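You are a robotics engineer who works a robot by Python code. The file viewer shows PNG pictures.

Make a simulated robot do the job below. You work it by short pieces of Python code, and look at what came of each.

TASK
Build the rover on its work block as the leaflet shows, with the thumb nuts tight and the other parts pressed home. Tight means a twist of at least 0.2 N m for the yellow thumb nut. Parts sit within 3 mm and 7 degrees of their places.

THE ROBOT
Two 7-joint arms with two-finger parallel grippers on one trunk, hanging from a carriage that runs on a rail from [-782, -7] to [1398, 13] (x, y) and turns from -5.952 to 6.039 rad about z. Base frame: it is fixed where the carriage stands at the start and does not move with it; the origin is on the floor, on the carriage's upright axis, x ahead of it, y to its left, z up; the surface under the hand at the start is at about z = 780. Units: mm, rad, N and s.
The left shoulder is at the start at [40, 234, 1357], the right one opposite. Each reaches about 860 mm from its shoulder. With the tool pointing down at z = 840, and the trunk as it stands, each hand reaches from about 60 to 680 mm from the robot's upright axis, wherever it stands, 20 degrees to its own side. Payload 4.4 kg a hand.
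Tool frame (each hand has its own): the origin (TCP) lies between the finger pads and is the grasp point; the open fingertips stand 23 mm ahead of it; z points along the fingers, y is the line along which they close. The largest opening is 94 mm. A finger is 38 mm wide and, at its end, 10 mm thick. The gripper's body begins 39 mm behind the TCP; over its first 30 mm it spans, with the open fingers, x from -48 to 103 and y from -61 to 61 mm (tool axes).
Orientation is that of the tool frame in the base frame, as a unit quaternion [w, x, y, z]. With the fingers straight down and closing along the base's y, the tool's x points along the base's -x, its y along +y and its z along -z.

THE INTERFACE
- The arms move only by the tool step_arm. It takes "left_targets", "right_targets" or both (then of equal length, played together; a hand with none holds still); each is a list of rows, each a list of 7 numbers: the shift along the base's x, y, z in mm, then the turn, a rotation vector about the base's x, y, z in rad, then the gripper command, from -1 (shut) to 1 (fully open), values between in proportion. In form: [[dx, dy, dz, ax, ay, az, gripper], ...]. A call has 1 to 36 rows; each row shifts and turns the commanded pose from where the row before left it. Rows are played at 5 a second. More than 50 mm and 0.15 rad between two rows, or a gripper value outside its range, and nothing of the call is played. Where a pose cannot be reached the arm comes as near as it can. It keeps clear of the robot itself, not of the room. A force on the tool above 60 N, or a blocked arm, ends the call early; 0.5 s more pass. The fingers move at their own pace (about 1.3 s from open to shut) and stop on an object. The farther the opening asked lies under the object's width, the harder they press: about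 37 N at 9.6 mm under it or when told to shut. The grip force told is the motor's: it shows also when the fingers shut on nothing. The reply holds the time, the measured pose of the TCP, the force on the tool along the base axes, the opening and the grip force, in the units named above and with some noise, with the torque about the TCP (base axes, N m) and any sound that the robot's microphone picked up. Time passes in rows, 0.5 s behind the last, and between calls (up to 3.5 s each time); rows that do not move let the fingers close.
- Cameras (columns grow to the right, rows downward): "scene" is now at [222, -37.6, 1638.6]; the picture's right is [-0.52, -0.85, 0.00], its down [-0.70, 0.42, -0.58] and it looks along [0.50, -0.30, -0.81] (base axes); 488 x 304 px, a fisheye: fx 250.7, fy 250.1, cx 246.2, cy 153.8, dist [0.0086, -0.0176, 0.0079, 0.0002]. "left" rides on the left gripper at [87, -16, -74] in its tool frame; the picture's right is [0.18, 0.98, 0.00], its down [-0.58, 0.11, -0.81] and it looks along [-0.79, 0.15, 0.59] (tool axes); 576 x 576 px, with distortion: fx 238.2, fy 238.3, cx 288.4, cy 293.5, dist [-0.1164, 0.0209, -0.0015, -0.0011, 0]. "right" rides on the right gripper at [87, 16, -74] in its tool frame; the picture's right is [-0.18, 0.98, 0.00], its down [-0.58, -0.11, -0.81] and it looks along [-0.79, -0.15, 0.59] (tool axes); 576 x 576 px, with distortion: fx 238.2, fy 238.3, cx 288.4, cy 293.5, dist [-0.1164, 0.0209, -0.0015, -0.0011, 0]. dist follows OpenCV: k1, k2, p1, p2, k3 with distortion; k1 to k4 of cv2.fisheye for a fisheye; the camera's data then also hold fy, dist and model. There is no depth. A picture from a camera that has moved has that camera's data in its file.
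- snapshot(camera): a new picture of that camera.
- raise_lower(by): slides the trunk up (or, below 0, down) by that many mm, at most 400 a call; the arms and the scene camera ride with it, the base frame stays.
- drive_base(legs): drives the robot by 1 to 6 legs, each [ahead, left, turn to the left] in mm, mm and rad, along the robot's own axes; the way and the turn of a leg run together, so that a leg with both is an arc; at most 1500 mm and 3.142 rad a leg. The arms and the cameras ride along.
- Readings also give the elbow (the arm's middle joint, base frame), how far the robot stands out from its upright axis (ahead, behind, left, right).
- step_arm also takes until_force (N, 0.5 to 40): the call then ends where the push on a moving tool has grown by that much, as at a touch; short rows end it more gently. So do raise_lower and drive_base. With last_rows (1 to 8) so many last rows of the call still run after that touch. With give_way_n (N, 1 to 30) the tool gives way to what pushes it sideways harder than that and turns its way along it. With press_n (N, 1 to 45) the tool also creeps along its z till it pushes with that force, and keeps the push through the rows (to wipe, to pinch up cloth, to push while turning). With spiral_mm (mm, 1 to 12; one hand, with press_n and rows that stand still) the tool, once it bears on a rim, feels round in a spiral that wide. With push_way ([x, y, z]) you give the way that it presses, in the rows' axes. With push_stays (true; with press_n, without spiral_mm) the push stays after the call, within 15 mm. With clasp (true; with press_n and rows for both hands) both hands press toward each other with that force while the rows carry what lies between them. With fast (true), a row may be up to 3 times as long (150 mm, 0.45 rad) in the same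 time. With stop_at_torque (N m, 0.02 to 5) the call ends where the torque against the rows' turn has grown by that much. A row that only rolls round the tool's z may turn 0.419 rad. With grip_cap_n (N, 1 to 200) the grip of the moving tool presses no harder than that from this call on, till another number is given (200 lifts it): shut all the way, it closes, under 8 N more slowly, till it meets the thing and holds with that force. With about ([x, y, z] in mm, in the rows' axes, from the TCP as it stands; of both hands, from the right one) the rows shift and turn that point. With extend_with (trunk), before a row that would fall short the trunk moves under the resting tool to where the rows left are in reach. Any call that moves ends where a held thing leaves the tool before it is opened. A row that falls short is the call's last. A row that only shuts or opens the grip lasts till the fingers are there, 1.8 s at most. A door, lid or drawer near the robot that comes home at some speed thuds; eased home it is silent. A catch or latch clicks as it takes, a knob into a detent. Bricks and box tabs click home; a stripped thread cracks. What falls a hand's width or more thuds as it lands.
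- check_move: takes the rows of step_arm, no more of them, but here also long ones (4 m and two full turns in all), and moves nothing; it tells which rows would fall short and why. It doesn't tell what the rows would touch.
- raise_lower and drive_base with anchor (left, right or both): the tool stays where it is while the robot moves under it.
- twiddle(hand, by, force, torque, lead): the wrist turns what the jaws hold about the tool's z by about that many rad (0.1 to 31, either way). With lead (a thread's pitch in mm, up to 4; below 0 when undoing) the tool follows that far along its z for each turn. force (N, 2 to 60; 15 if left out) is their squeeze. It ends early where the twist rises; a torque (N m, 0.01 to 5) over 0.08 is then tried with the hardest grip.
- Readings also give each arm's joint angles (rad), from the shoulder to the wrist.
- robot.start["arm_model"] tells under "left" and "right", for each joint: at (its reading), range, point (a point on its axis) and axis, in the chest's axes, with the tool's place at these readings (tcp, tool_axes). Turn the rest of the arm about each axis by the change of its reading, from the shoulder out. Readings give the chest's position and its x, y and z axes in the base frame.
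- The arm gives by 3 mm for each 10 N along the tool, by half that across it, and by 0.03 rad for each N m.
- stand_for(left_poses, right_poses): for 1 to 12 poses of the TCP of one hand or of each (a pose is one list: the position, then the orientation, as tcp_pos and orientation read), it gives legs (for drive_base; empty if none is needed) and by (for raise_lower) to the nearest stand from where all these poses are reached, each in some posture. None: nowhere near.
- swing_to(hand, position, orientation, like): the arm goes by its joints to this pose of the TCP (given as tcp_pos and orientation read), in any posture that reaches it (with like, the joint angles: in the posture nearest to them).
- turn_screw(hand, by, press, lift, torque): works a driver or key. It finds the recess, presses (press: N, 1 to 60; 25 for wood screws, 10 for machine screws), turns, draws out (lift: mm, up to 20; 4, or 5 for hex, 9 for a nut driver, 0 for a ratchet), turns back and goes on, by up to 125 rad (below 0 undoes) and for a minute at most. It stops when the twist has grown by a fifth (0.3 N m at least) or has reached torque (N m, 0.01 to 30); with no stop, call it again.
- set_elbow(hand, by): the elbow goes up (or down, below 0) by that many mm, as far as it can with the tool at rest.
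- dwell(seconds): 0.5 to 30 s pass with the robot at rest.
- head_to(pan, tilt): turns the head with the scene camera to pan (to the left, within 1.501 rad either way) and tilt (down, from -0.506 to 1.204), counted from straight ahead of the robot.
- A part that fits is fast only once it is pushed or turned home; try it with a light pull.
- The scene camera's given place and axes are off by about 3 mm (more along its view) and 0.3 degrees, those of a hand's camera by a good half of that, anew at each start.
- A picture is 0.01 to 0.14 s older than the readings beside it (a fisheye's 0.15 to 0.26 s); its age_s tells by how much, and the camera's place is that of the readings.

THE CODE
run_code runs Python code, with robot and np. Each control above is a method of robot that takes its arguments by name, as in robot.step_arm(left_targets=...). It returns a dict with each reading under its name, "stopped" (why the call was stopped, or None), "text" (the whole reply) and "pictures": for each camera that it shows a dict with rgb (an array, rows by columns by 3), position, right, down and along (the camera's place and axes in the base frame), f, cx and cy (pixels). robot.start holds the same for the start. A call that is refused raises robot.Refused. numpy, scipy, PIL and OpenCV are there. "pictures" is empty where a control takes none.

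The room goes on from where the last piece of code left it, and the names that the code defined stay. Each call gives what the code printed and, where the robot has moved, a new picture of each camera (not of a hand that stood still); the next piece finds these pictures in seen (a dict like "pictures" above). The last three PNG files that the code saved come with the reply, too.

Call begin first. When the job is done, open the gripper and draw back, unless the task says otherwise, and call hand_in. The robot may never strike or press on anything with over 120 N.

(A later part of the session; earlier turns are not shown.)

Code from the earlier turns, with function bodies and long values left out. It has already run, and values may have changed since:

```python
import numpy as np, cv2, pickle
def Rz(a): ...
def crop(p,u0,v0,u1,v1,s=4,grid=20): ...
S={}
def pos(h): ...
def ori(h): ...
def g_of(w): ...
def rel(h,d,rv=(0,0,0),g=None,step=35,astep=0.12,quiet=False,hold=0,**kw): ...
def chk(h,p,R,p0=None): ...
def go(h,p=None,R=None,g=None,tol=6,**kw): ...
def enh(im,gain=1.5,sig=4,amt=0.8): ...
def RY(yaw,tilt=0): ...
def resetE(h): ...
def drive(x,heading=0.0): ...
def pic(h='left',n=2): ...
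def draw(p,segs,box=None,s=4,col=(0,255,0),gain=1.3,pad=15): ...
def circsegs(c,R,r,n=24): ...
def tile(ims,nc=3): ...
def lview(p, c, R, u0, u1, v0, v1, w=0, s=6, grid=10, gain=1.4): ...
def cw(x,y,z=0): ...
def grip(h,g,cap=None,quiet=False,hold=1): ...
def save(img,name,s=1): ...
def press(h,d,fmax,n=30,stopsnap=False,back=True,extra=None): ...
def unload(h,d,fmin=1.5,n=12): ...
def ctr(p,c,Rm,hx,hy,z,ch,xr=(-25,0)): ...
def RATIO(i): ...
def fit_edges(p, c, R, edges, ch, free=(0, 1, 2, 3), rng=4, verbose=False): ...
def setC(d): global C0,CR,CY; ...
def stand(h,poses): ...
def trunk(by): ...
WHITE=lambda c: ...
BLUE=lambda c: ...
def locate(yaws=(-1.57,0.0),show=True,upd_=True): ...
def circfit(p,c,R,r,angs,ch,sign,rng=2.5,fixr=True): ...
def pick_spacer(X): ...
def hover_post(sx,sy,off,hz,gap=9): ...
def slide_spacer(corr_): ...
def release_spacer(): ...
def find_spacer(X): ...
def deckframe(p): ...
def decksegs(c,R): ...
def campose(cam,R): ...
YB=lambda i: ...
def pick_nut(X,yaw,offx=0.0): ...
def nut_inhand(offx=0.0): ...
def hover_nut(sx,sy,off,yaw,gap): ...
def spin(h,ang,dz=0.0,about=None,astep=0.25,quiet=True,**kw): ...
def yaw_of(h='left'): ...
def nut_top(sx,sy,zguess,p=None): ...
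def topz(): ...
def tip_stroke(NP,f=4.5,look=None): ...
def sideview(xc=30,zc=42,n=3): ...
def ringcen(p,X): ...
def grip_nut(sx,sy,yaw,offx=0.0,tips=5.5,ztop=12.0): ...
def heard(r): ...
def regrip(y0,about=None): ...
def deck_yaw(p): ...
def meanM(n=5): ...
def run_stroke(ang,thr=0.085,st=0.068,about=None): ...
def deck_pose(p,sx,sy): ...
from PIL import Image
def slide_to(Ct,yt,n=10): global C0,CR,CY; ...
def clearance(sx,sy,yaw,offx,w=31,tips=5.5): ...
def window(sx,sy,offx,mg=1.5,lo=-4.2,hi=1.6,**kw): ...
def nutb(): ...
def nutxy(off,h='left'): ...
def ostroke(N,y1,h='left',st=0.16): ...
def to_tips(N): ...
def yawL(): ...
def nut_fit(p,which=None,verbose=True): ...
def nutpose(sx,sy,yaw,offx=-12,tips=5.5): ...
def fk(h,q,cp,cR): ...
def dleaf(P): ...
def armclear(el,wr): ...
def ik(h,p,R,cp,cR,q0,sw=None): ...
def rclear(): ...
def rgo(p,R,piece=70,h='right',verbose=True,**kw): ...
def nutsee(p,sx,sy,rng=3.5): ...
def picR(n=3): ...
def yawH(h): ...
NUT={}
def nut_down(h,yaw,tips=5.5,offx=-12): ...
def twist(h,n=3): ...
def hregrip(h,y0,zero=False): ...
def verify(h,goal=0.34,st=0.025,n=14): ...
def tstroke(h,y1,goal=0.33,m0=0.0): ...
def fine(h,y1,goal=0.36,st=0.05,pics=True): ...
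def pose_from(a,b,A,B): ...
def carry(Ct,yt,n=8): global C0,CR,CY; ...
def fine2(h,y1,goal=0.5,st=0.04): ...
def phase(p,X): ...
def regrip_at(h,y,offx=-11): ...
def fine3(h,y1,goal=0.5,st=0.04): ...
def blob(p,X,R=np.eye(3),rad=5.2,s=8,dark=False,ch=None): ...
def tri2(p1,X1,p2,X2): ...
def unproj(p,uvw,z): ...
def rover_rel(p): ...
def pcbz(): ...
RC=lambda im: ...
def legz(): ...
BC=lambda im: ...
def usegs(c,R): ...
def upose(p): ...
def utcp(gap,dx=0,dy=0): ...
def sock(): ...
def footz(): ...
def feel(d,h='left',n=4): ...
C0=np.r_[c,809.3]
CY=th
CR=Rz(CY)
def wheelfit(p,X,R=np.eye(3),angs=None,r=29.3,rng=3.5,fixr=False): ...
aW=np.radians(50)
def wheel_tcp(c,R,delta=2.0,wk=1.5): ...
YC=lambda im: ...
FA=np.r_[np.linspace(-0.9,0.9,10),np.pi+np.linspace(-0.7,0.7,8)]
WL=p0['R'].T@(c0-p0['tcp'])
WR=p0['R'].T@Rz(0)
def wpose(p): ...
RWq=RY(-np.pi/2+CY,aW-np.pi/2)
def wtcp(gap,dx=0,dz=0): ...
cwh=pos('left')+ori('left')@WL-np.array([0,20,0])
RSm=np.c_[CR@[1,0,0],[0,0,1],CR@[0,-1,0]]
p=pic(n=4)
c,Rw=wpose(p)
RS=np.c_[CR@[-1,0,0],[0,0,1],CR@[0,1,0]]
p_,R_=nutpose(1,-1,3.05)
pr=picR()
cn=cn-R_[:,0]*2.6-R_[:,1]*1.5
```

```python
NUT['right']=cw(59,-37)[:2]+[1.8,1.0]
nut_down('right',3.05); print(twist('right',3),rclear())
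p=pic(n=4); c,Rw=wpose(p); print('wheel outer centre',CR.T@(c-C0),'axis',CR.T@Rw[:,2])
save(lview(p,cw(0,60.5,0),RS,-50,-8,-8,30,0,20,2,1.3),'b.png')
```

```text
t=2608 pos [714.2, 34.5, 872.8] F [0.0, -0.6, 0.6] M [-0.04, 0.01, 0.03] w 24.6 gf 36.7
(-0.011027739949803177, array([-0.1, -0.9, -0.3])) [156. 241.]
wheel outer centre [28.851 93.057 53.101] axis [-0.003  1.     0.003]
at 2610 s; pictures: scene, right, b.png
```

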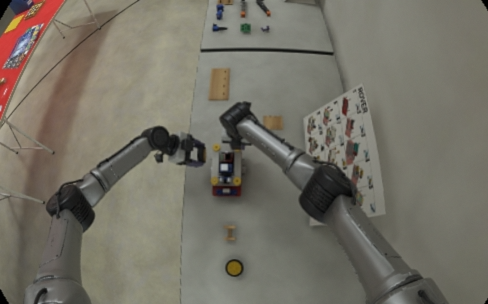

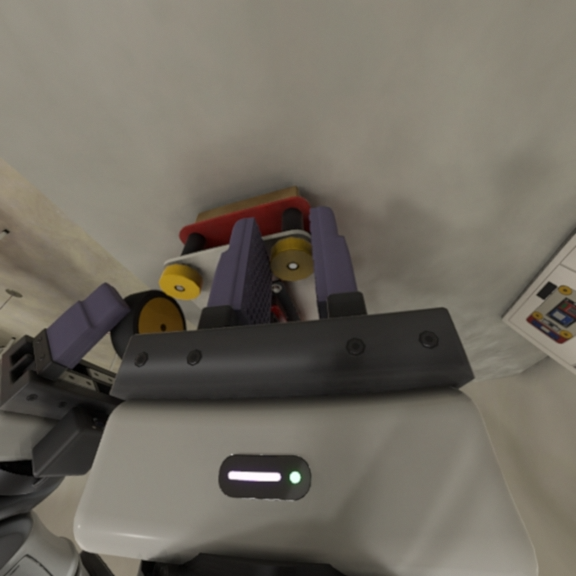

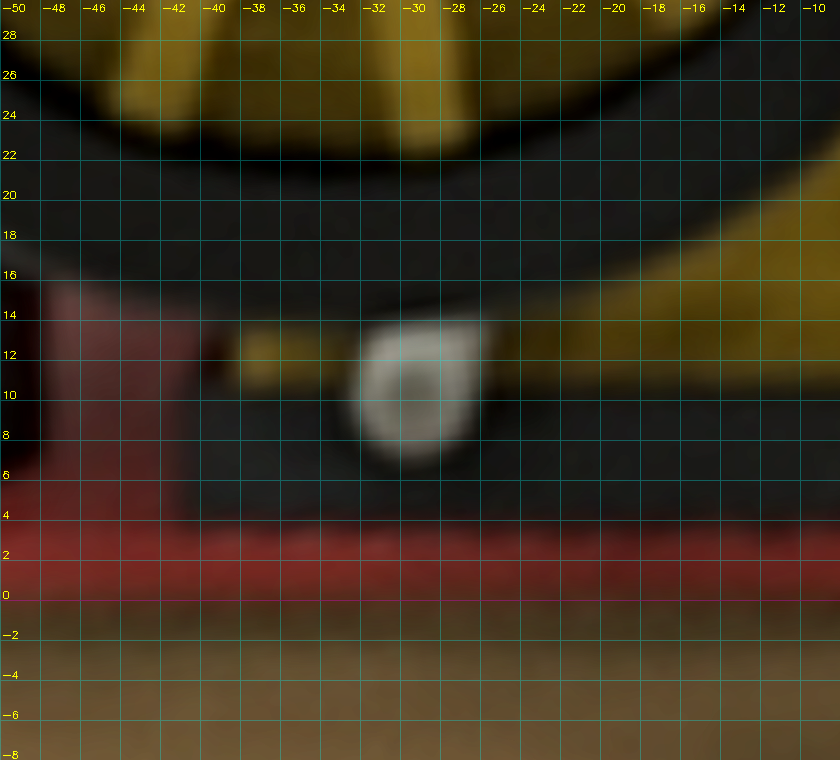

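```python
rel('left',CR@[0.55,0,-42.75],step=8,quiet=True,until_force=4,hold=2)
def wgap(): return (CR.T@(pos('left')+ori('left')@WL-C0))-[0,80.5,0]
p=pic(n=3); c,Rw=wpose(p); print('wheel outer centre',CR.T@(c-C0))
rel('left',CR@[0,-9.5,0],step=3,quiet=True,until_force=3,hold=2); print(wgap())
sn=press('left',CR@[0,-0.7,0],4,n=24,extra=3); print(wgap(),S['right_wrist_force'])
pr=picR(3); save(enh(crop(pr,90,170,330,340,s=5),1.6),'a.png')
```

```text
wheel outer centre [29.346 92.686 10.418]
[29.045  3.88   9.685]
-167.4:1.4(0) | -164.5:0.4(1) | -164.1:0.2(1) | -163.9:0.1(0) | -164.0:-0.1(1) | -163.4:0.0(0) | -161.1:-0.1(1) | -161.2:-0.1(1) | -159.0:-0.1(0) | -158.3:0.1(1) | -158.3:-0.3(1) | -157.2:-0.3(0) | -156.8:0.1(1) | -156.8:-0.5(0) | -156.8:-0.1(0) | -154.1:-0.2(0) | -154.5:2.7(1) heard: snap | -154.4:3.1(0)
t=2626 pos [672.0, 154.1, 828.7] F [-0.2, 3.1, -0.2] M [-0.06, 0.01, -0.05] w 57.8 gf 36.7
[30.251 -8.919 11.785] [-0.6, -1.9, 1.1]
at 2626 s; pictures: scene, left, a.png
```

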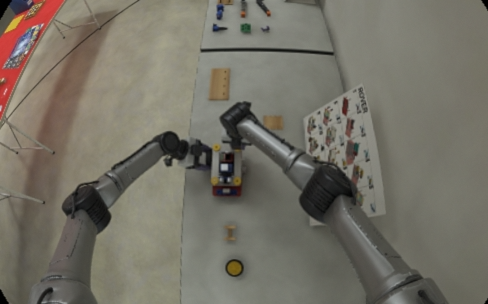

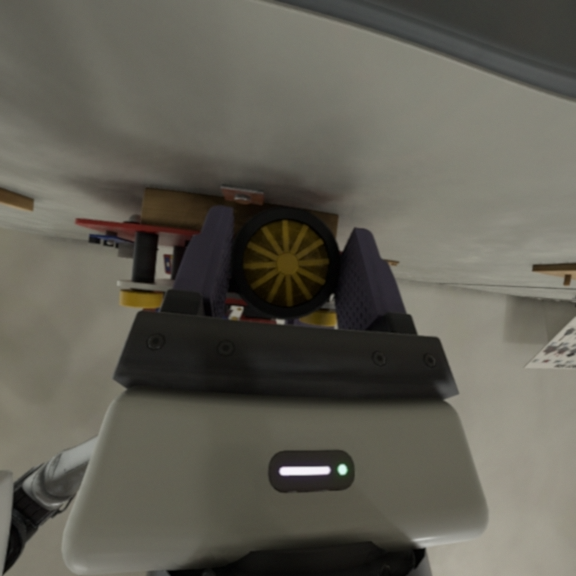

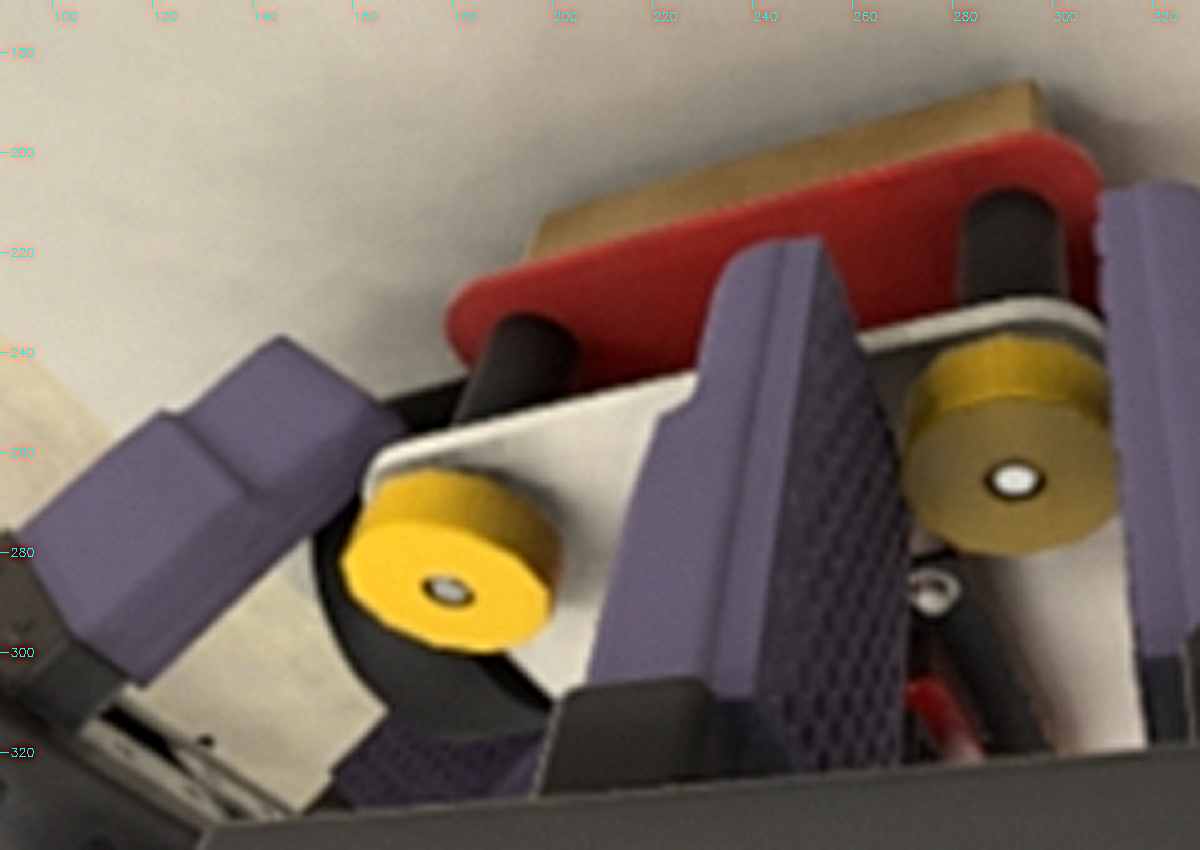

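```python
press('left',CR@[0,-0.7,0],6,n=5); print(wgap()); unload('left',CR@[0,1,0],fmin=1.0)
grip('left',g_of(68),quiet=True,hold=2)
rel('left',-RWq[:,2]*25+[0,8,0],step=5,quiet=True,until_force=4); rel('left',-RWq[:,2]*50+[0,0,30],step=15,quiet=True)
grip('right',g_of(33),quiet=True,hold=2); resetE('right'); rel('right',[0,0,20],step=5,quiet=True)
rgo([740,-40,990],RY(2.6))
go('left',[680,230,1020],RY(-1.57,0),quiet=True,g=1)
R=RY(-1.57,0.0); go('left',campose(cw(20,140,200),R),R,quiet=True,hold=2); p=pic(n=3)
c,th=nut_fit(p); C0=np.r_[c,809.3]; CY=th; CR=Rz(CY)
save(lview(p,C0,CR,-110,80,-65,85,38,7,10,1.5),'a.png'); print(pos('left'),pos('right'))
```

```text
-154.3:5.4(1) | -154.1:4.3(1) | -153.8:6.1(1)
t=2628 pos [672.0, 153.5, 828.8] F [0.0, 6.1, -0.5] M [-0.04, -0.04, -0.08] w 57.8 gf 37.0
[30.251 -9.519 11.885]
t=2632 pos [672.0, 153.3, 828.7] F [0.0, 0.4, -0.5] M [-0.03, -0.07, -0.03] w 57.8 gf 37.0
clear (leaflet, wall) [[112.0, 187.0], [92.0, 154.0]] elbow [494.6, -258.6, 1147.6]
-1 -1 [1.63 0.11 0.  ] 1.22
-1 1 [1.11 1.06 0.  ] 0.09
1 -1 [0.6  2.72 0.  ] 0.16
1 1 [0.16 1.92 0.  ] 0.06
centre [642.36  72.86] yaw 0.0071 res [[0.7, -0.2], [-0.4, 0.5], [-0.3, -0.3]]
[677.1 124.8 935.2] [741.  -39.7 990.8]
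at 2645 s; pictures: scene, right, left, a.png
```

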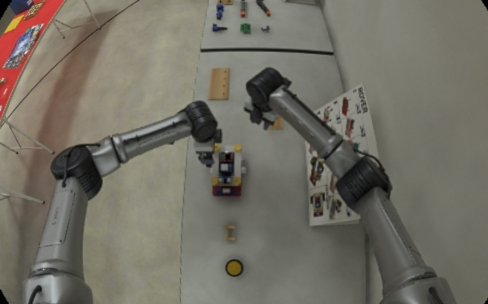

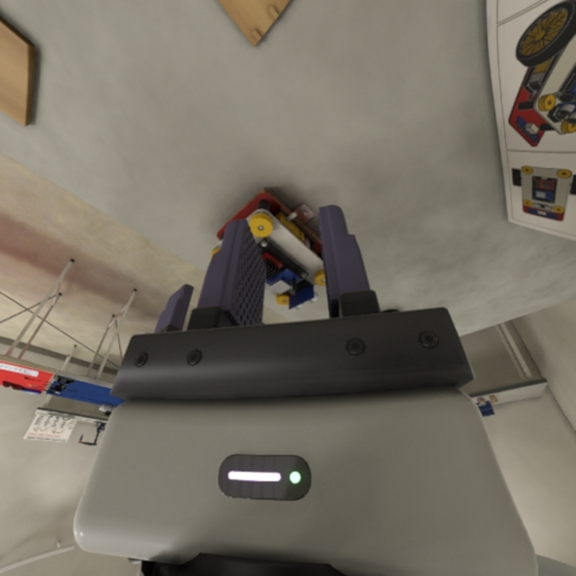

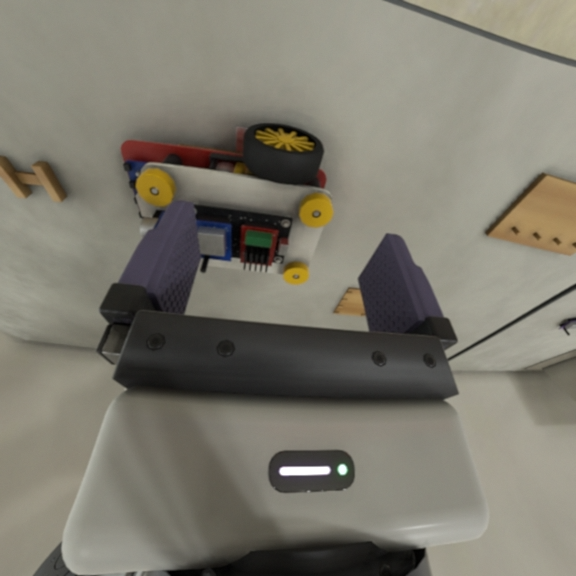

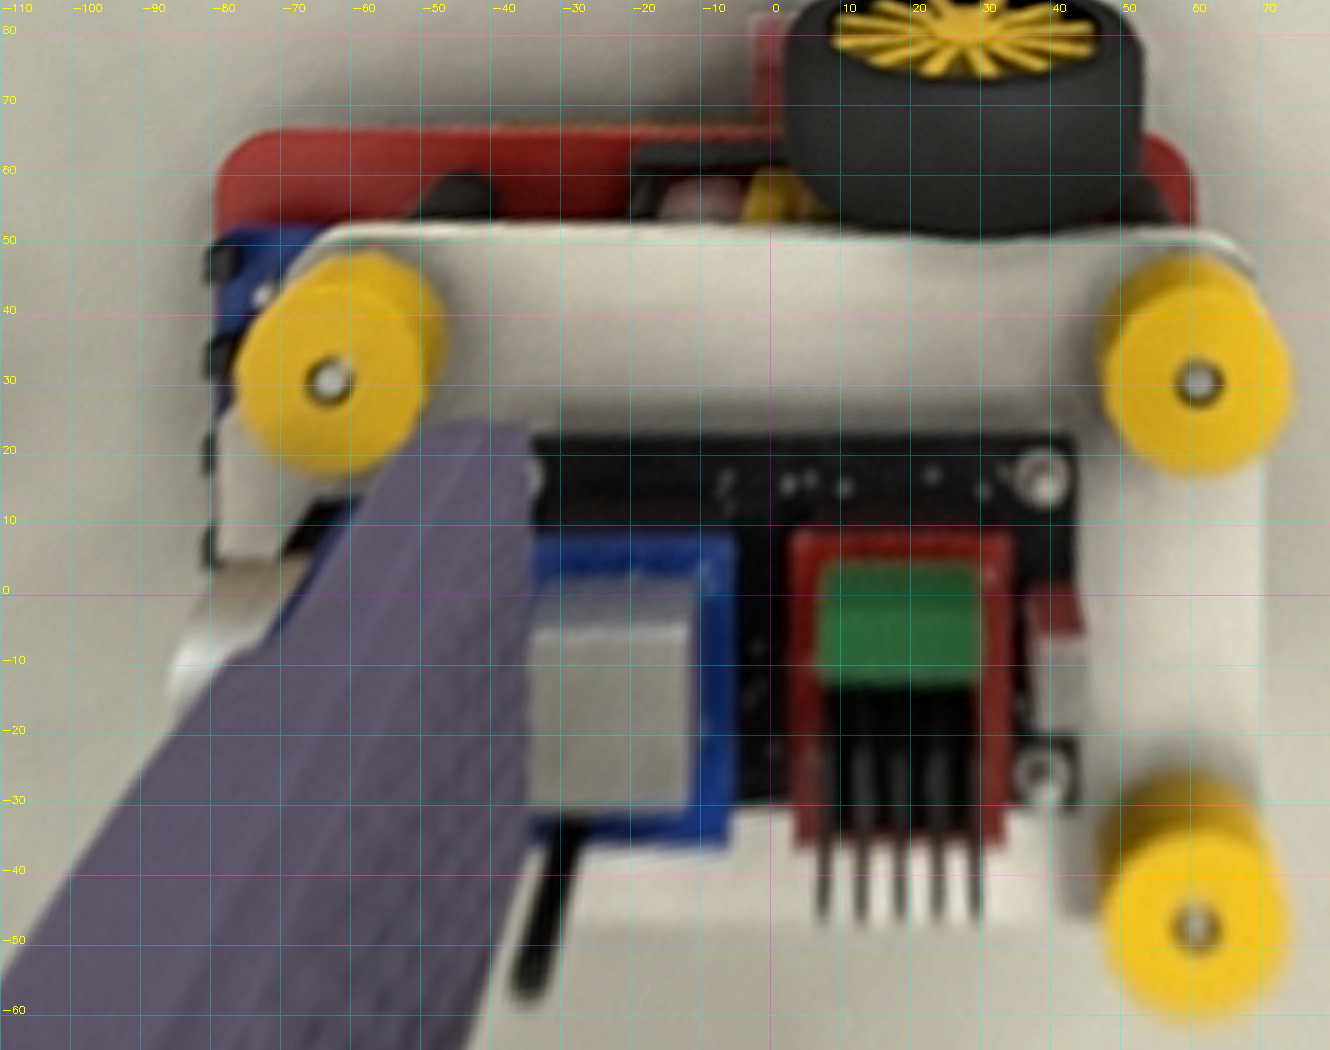

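```python
C0=np.array([642.2,71.7,809.3])
go('left',[640,260,1040],RY(-1.57,0),quiet=True)
drive(-130,0.0); print(pos('right'),S['right_elbow'],S['stands out'])
cW2=np.array([297.7,41.5,800.]); RWp2=RY(np.pi,aW); TW2=wheel_tcp(cW2+[1.0,0.5,0],RWp2)
rgo([380,0,980],RY(np.pi,0.2),g=g_of(72))
trunk(-40)
rgo(TW2+[0,0,90],RWp2)
print(chk('right',TW2,RWp2))
rgo(TW2+[0,0,28],RWp2,piece=35,hold=2)
pr=picR(3); c2,r_,e=wheelfit(pr,cW2,angs=FA,r=29.6,fixr=True,rng=5); print(c2-cW2,e,S['right_joint angles'])
save(draw(pr,circsegs(cW2,np.eye(3),29.5,36)+circsegs(cW2,np.eye(3),6,16),box=(190,170,390,330),s=6,gain=1.5),'a.png')
```

```text
base [-134.8, -2.1, 0.012] None
[447.2 -42.2 989.5] [199.9, -256.9, 1149.0] [672.0, 94.0, 573.0, 343.0]
clear (leaflet, wall) [[226.0, 142.0], [226.0, 132.0]] elbow [180.9, -280.5, 1127.8]
chest [-133.9, -1.5, 1347.1] None
clear (leaflet, wall) [[232.0, 128.0], [248.0, 125.0], [271.0, 137.0]] elbow [116.5, -276.4, 1035.7]
every row is in reach
clear (leaflet, wall) [[278.0, 140.0], [284.0, 148.0]] elbow [104.1, -265.5, 1025.0]
[ 0.471 -0.821  0.   ] 1.1669516819291172 [0.536, 0.173, -1.522, 1.508, -0.335, -1.34, -1.532]
at 2657 s; pictures: scene, right, left, a.png
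```

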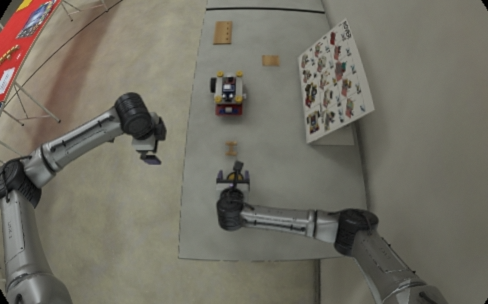

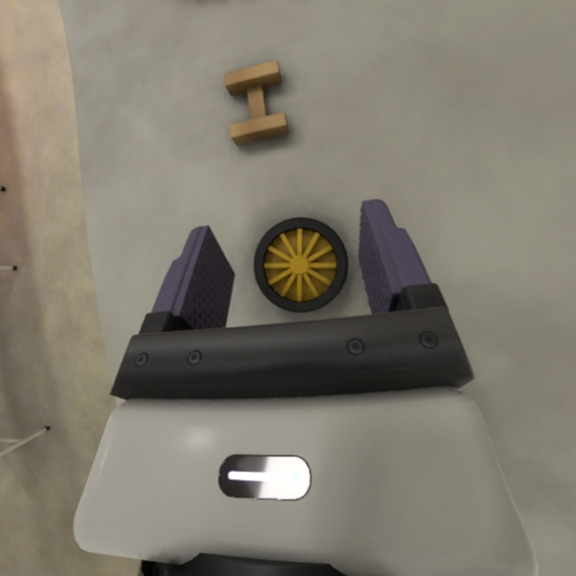

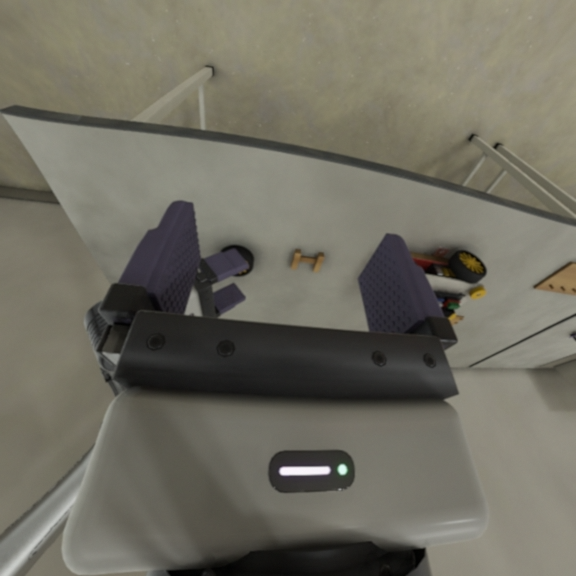

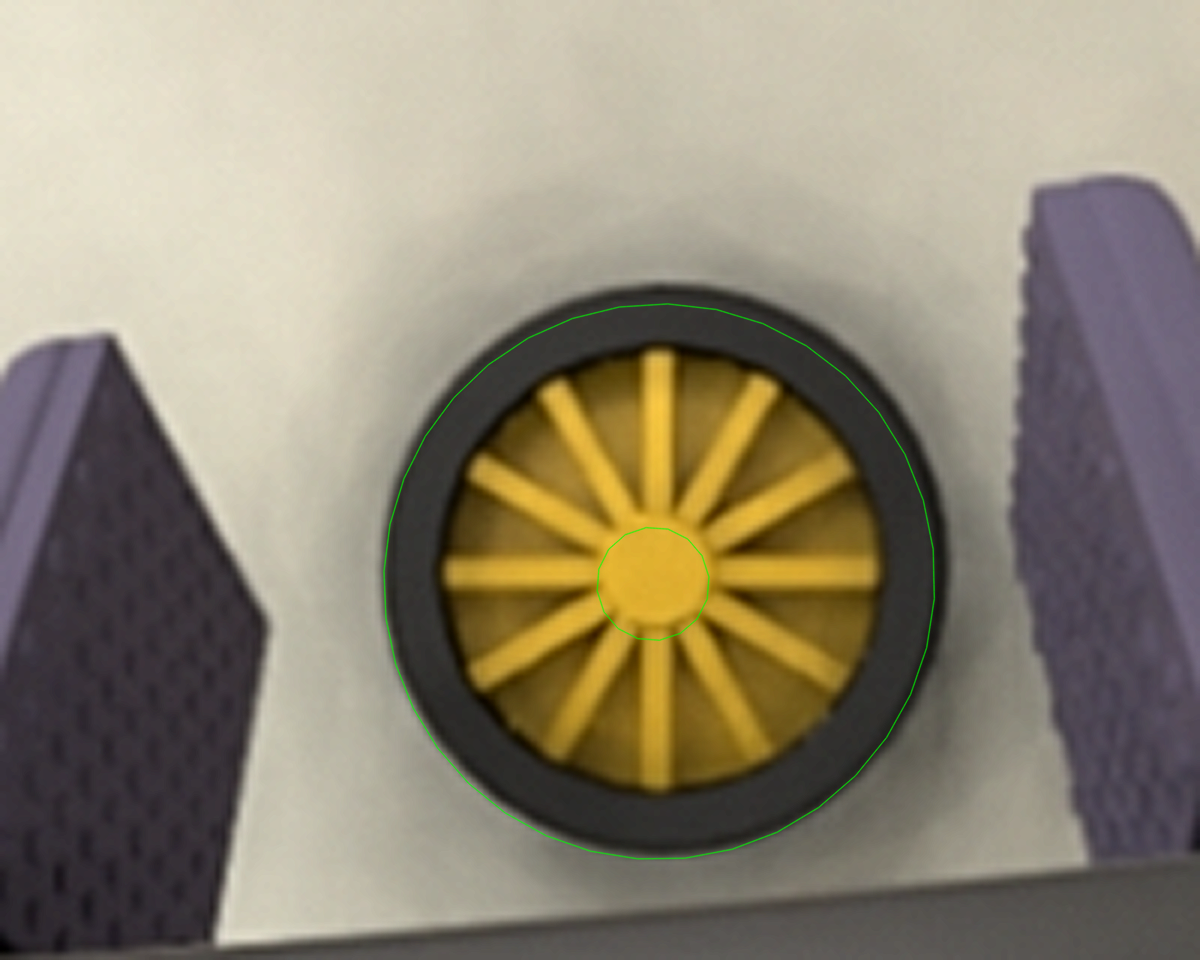

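```python
r=rel('right',[0,0,-24],step=4,until_force=3,quiet=True,hold=2); assert not r.get('stopped')
r=rel('right',[0,0,-4],step=1,until_force=2.5,quiet=False,hold=2); assert not r.get('stopped')
grip('right',-1,cap=200,hold=3)
p0=picR(4); c0,r_,e=wheelfit(p0,cW2+[1,0,0],angs=FA,r=30.3,fixr=False); print(c0,r_,e)
print('camera along-view error about',(1-29.7/r_)*np.linalg.norm(c0-p0['position']))
# mend this camera's mounting: put the wheel's true centre (on the tool's mid-plane, true radius) where it is seen
RT=ori('right'); TT=pos('right'); print('seen in tool',RT.T@(c0-TT))
rel('right',[0,0,20],step=5,quiet=True); rel('right',[0,0,70],quiet=True,hold=2)
p1=picR(4); save(tile([enh(crop(q,220,195,365,330,s=6),1.6) for q in(p0,p1)],2),'a.png'); print(S['right_width'],S['right_wrist_force'])
```

```text
t=2661 pos [290.5, 42.8, 811.1] F [-0.8, -0.4, 0.2] M [0.01, 0.01, 0.02] w 71.5 gf 0.2
t=2662 pos [290.8, 42.7, 811.2] F [-0.5, -0.8, -0.2] M [0.01, 0.0, -0.04] w 58.4 gf 36.6
[298.706  41.656 800.   ] 30.801718061074588 0.027880856799795805
camera along-view error about 4.531295287234783
seen in tool [-3.474  1.071 13.26 ]
58.4 [0.0, 1.1, 0.3]
at 2665 s; pictures: scene, right, a.png
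```

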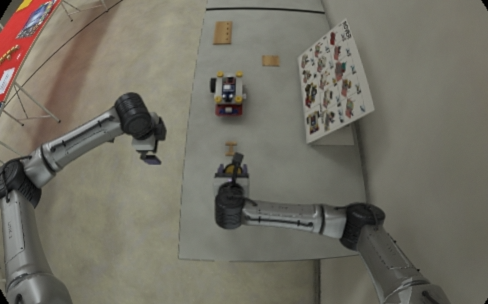

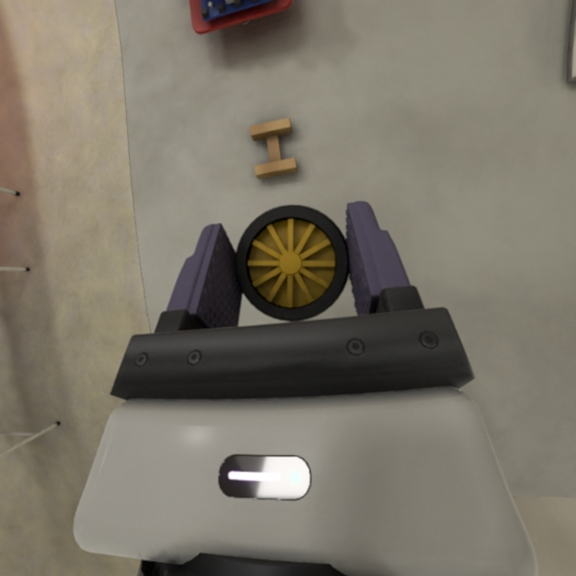

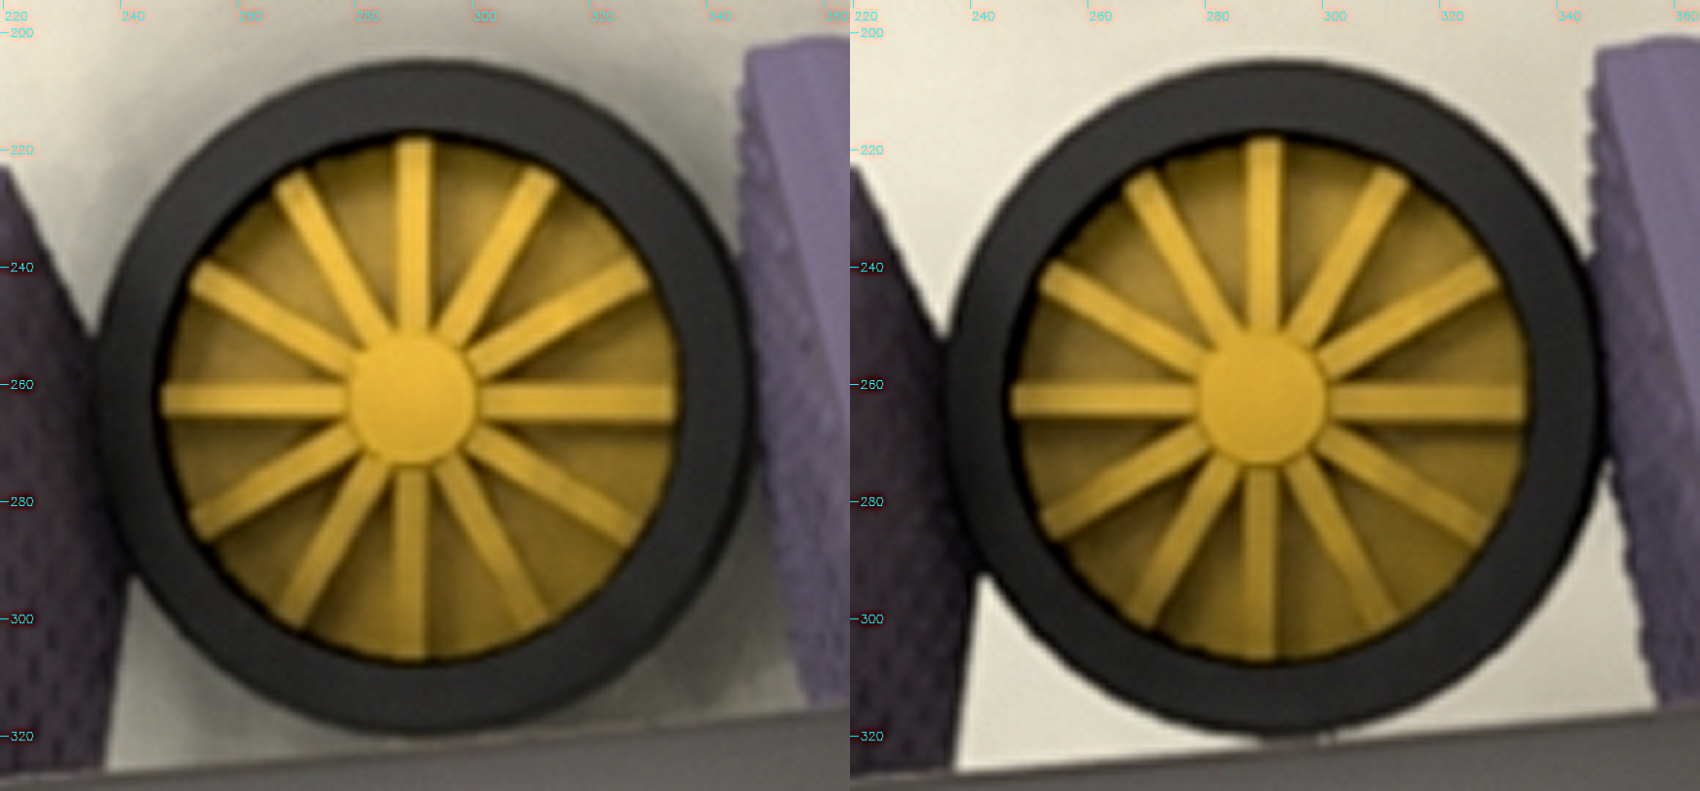

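```python
cRt=np.mean([q['R'].T@(q['position']-q['tcp']) for q in(p0,p1,pr)],0); AXR=np.mean([q['R'].T@np.c_[q['right'],q['down'],q['along']] for q in(p0,p1,pr)],0); print(cRt,np.round(AXR.T,3))
U_,_,V_=np.linalg.svd(AXR); AXR=U_@V_
def fixR(q,cp_=None):
    q=dict(q); q['position']=q['tcp']+q['R']@(cR2 if cp_ is None else cp_); A=q['R']@AXR; q['right'],q['down'],q['along']=A[:,0],A[:,1],A[:,2]; return q
cR2=cRt.copy()
for it in range(3):
    q=fixR(p0); c0,r_,e=wheelfit(q,c0,angs=FA,r=30.0,fixr=False); l=q['R'].T@(c0-q['tcp']); ray_=l-cR2
    print(np.round(l,2),round(r_,2)); cR2=cR2+ray_*(1-29.7/r_)+[0,-l[1],0]
q=fixR(p0); c0,r_,e=wheelfit(q,c0,angs=FA,r=29.7,fixr=False); WL2=q['R'].T@(c0-q['tcp']); WR2=q['R'].T.copy(); print(cR2,WL2,r_)
RWq2=RY(np.pi/2+CY,aW-np.pi/2); print(np.round(RWq2@WR2,3))
trunk(40)
rgo([340,0,970],RY(2.5,0.1))
rgo([400,-30,980],RWq2); print(S['right_joint angles'],S['stands out'])
```

```text
[ 85.607  16.437 -73.888] [[-0.183  0.983 -0.001]
 [-0.582 -0.109 -0.806]
 [-0.792 -0.147  0.592]]
[-3.94  0.85 12.71] 30.52
[-3.94  0.   12.71] 29.7
[-3.94  0.   12.71] 29.7
[ 83.189  15.165 -71.55 ] [-3.939 -0.    12.711] 29.70000805695288
[[-0.001  1.     0.009]
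 [-0.002  0.009 -1.   ]
 [-1.    -0.001  0.002]]
chest [-132.2, -0.5, 1386.3] None
clear (leaflet, wall) [[275.0, 138.0], [270.0, 144.0], [272.0, 155.0], [274.0, 170.0]] elbow [127.9, -243.3, 1082.2]
clear (leaflet, wall) [[260.0, 164.0], [247.0, 165.0], [229.0, 170.0], [208.0, 178.0], [189.0, 181.0]] elbow [89.5, -232.4, 1055.7]
[0.424, 0.021, -0.307, 1.412, 0.805, -1.562, -1.18] [582.0, 94.0, 573.0, 296.0]
at 2676 s; pictures: scene, right, left
```

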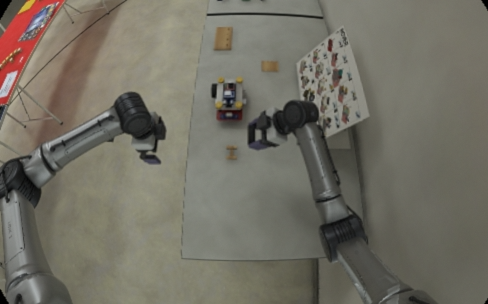

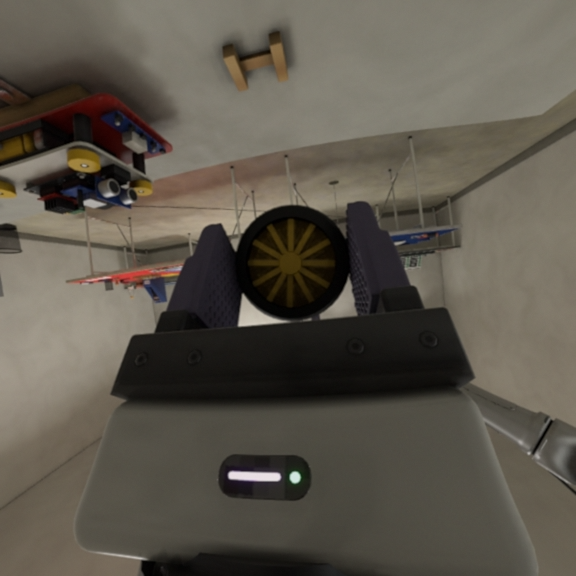

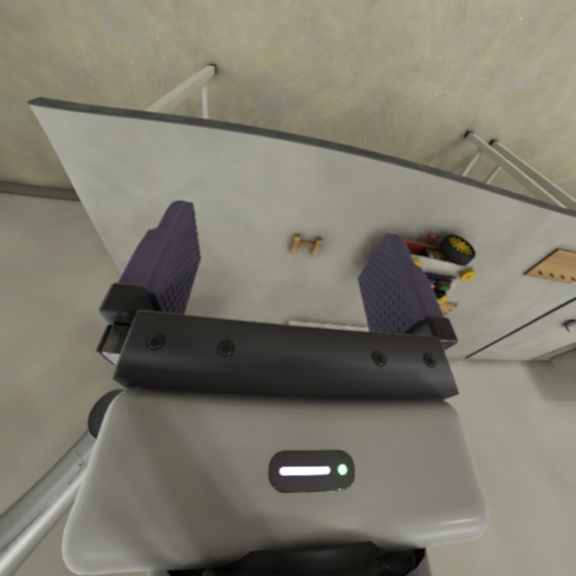

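```python
drive(100,0.0); trunk(1350-S['chest position'][2]); print(pos('right'),pos('left'),rclear())
RWq=RY(-np.pi/2+CY,aW-np.pi/2)
def w2tcp(gap,dx=0,dz=0): return cw(29.3+dx,-(60.5+gap+20),10.5+dz)-RWq2@WL2
print(chk('right',w2tcp(-9),RWq2),chk('left',wtcp(-9),RWq))
go('left',wtcp(60,0,60),RWq,quiet=True,g=g_of(72))
go('left',wtcp(22,0,0),RWq,quiet=True,step=12,hold=2,until_force=4)
p=pic(n=3); RS=np.c_[CR@[-1,0,0],[0,0,1],CR@[0,1,0]]
cm=cw(29.3,71.8,10.5)
cm2,r_,e=circfit(p,cm,RS,22.7,np.linspace(0,2*np.pi,40,endpoint=False),YC,-1,3,False); print(CR.T@(cm2-cm),r_,e)
save(lview(p,cm,RS,-40,40,-36,36,0,11,5,1.8),'a.png')
```

```text
base [104.6, -0.1, 0.01] None
chest [102.5, 1.4, 1351.8] None
[635.  -28.7 944.5] [ 581.4  260.4 1004.6] [ 95. 184.]
every row is in reach every row is in reach
[-0.56   0.    -0.453] 23.040639963267935 0.20900459936705235
at 2685 s; pictures: scene, right, left, a.png
```

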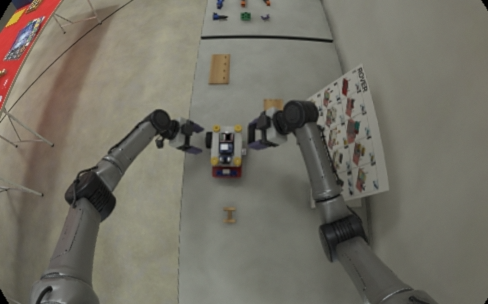

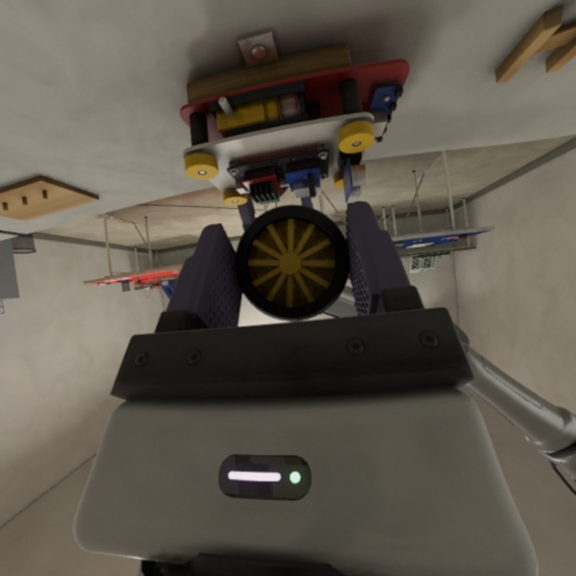

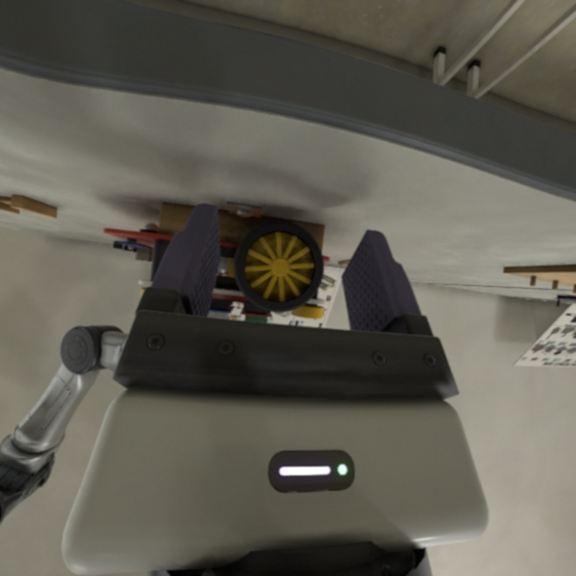

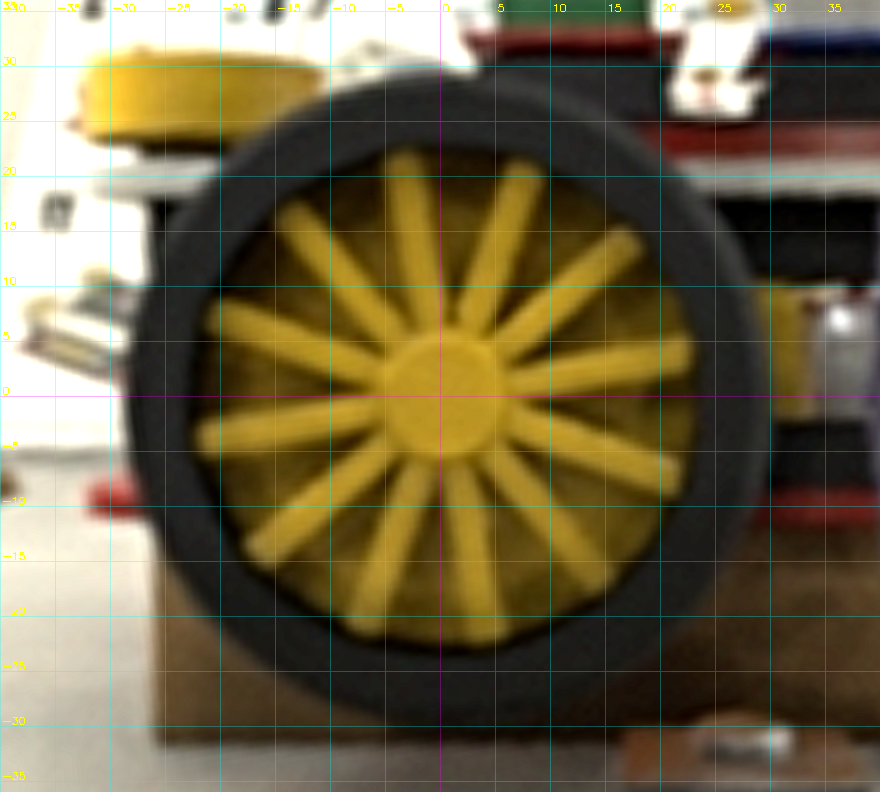

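```python
c,Rw=wpose(p); dd=CR.T@(cm2-c); print(dd)
r=rel('left',CR@[dd[0],dd[1]+2.0,dd[2]*0.5],step=4,quiet=True,until_force=3,hold=2); assert not r.get('stopped')
grip('left',-1,cap=200,hold=3)
rgo(w2tcp(30,0,80),RWq2,piece=40)
rgo(w2tcp(12,0,44),RWq2,piece=20,hold=2)
q=fixR(picR(4)); c=q['tcp']+q['R']@WL2; print('wheel outer centre',CR.T@(c-C0),'axis',CR.T@(q['R']@WR2)[:,2])
RSm=np.c_[CR@[1,0,0],[0,0,1],CR@[0,-1,0]]
save(lview(q,cw(0,-60.5,0),RSm,8,50,-8,30,0,20,2,1.4),'a.png')
save(lview(q,cw(0,-50,0),RSm,-110,85,-32,50,0,8,10,1.4),'b.png')
```

```text
[ -0.429 -30.558   0.181]
t=2688 pos [670.7, 155.5, 828.2] F [-0.6, 0.5, 0.1] M [0.01, -0.02, -0.01] w 57.8 gf 36.5
clear (leaflet, wall) [[87.0, 181.0], [82.0, 180.0]] elbow [355.7, -233.4, 1039.9]
clear (leaflet, wall) [[88.0, 188.0], [89.0, 190.0], [94.0, 195.0]] elbow [359.4, -217.8, 1044.5]
wheel outer centre [ 29.872 -91.935  55.184] axis [ 0.002 -1.     0.003]
at 2692 s; pictures: scene, right, left, a.png, b.png
```

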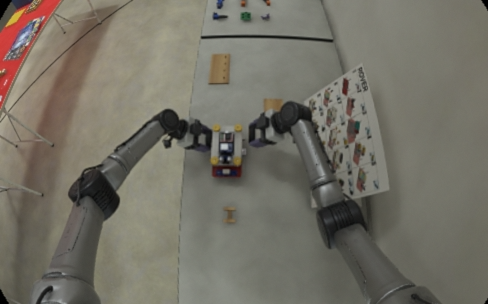

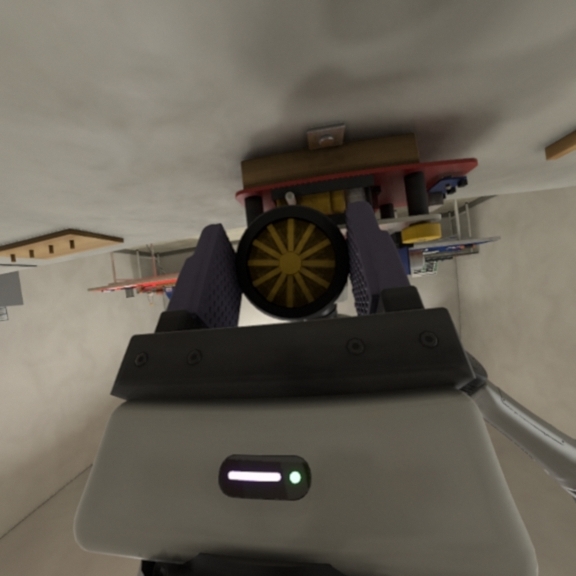

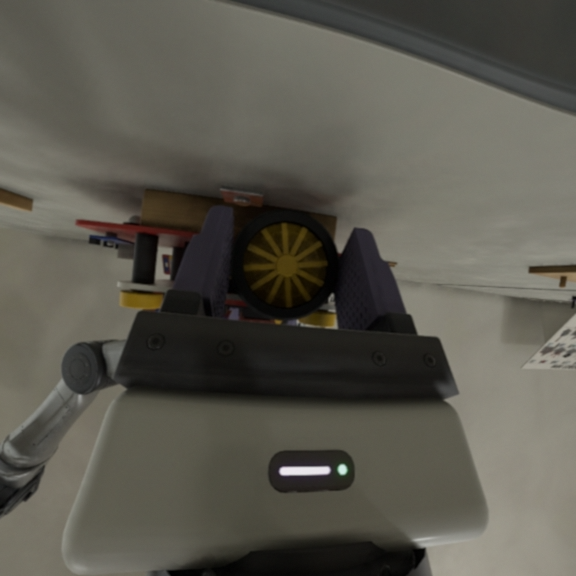

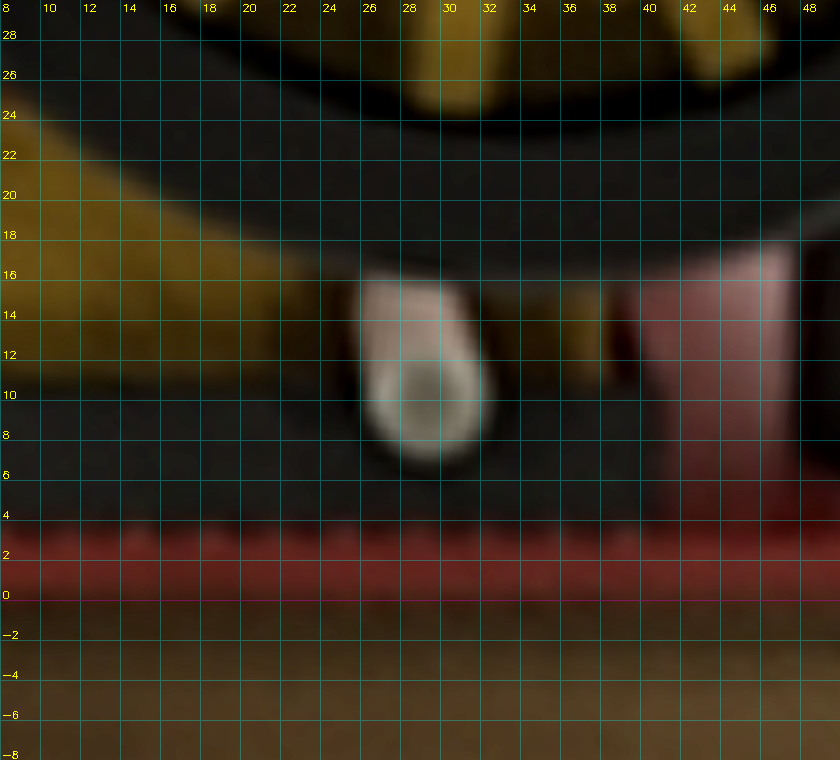

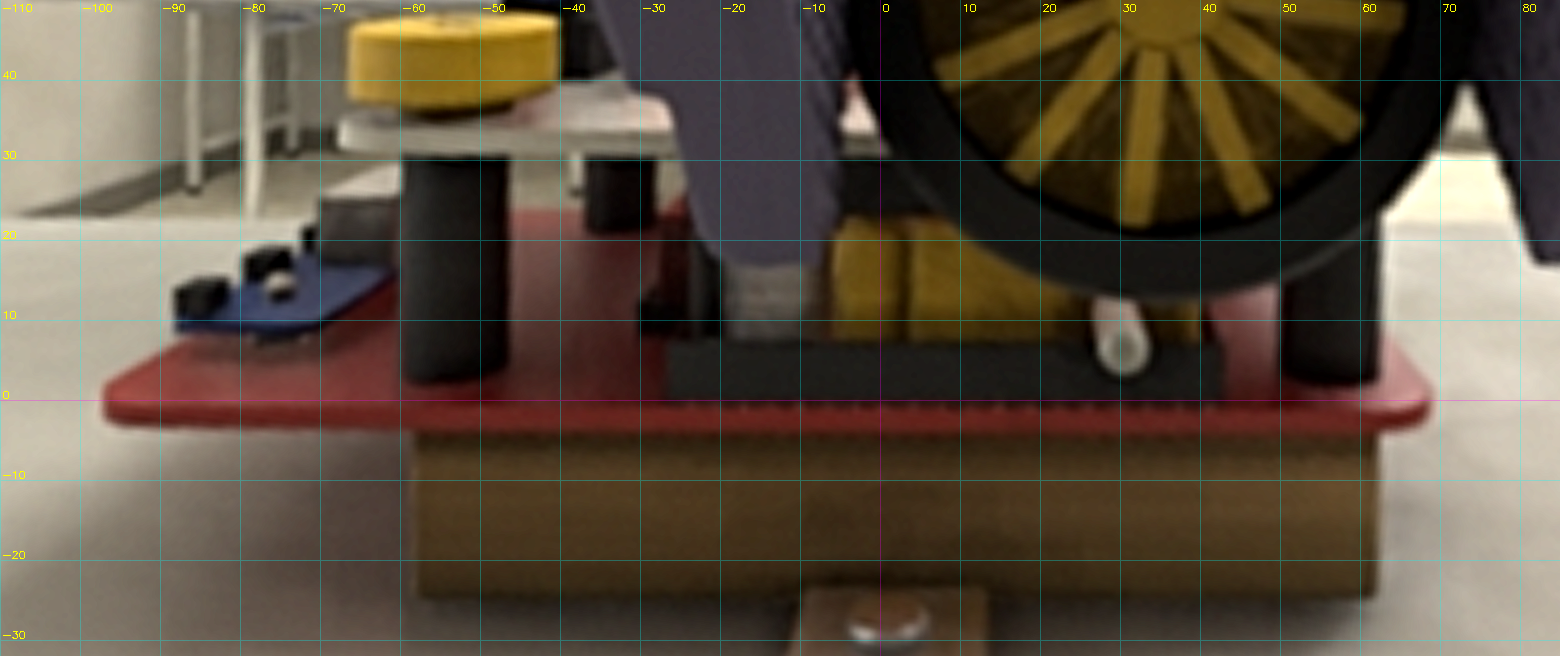

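```python
r=rel('right',CR@[-0.45,0,-44.9],step=8,quiet=True,until_force=4,hold=2); assert not r.get('stopped')
def w2gap(): return (CR.T@(pos('right')+ori('right')@WL2-C0))+[0,80.5,0]
print(w2gap(),rclear())
rel('right',CR@[0,8.5,0],step=3,quiet=True,until_force=3,hold=2); print(w2gap())
sn=press('right',CR@[0,0.7,0],4,n=26,extra=3); print(w2gap(),S['left_wrist_force'],rclear())
```

```text
[ 29.074 -11.129   9.684] [ 98. 205.]
[28.554 -3.225  9.984]
-27.2:-0.1(1) | -27.4:0.8(1) | -26.9:-0.1(1) | -26.9:-0.2(0) | -24.9:-0.7(0) | -23.3:1.7(1) | -23.1:0.0(1) | -20.9:-0.3(0) | -20.9:0.3(1) | -20.2:0.0(1) | -19.8:1.5(2) | -20.8:1.7(2) | -18.9:0.8(1) | -17.5:0.7(1) | -16.9:0.0(1) | -16.9:0.7(1) | -16.7:0.1(0) | -14.9:0.9(1) | -14.9:1.5(1) | -14.8:2.5(1) | -15.2:4.7(0) heard: snap
t=2711 pos [671.2, -10.4, 826.9] F [0.3, -4.7, 0.3] M [-0.03, -0.01, -0.01] w 58.4 gf 36.8 | heard: snap
[28.432  9.353 10.349] [-0.8, 2.6, 0.2] [108. 216.]
at 2711 s; pictures: scene, right
```

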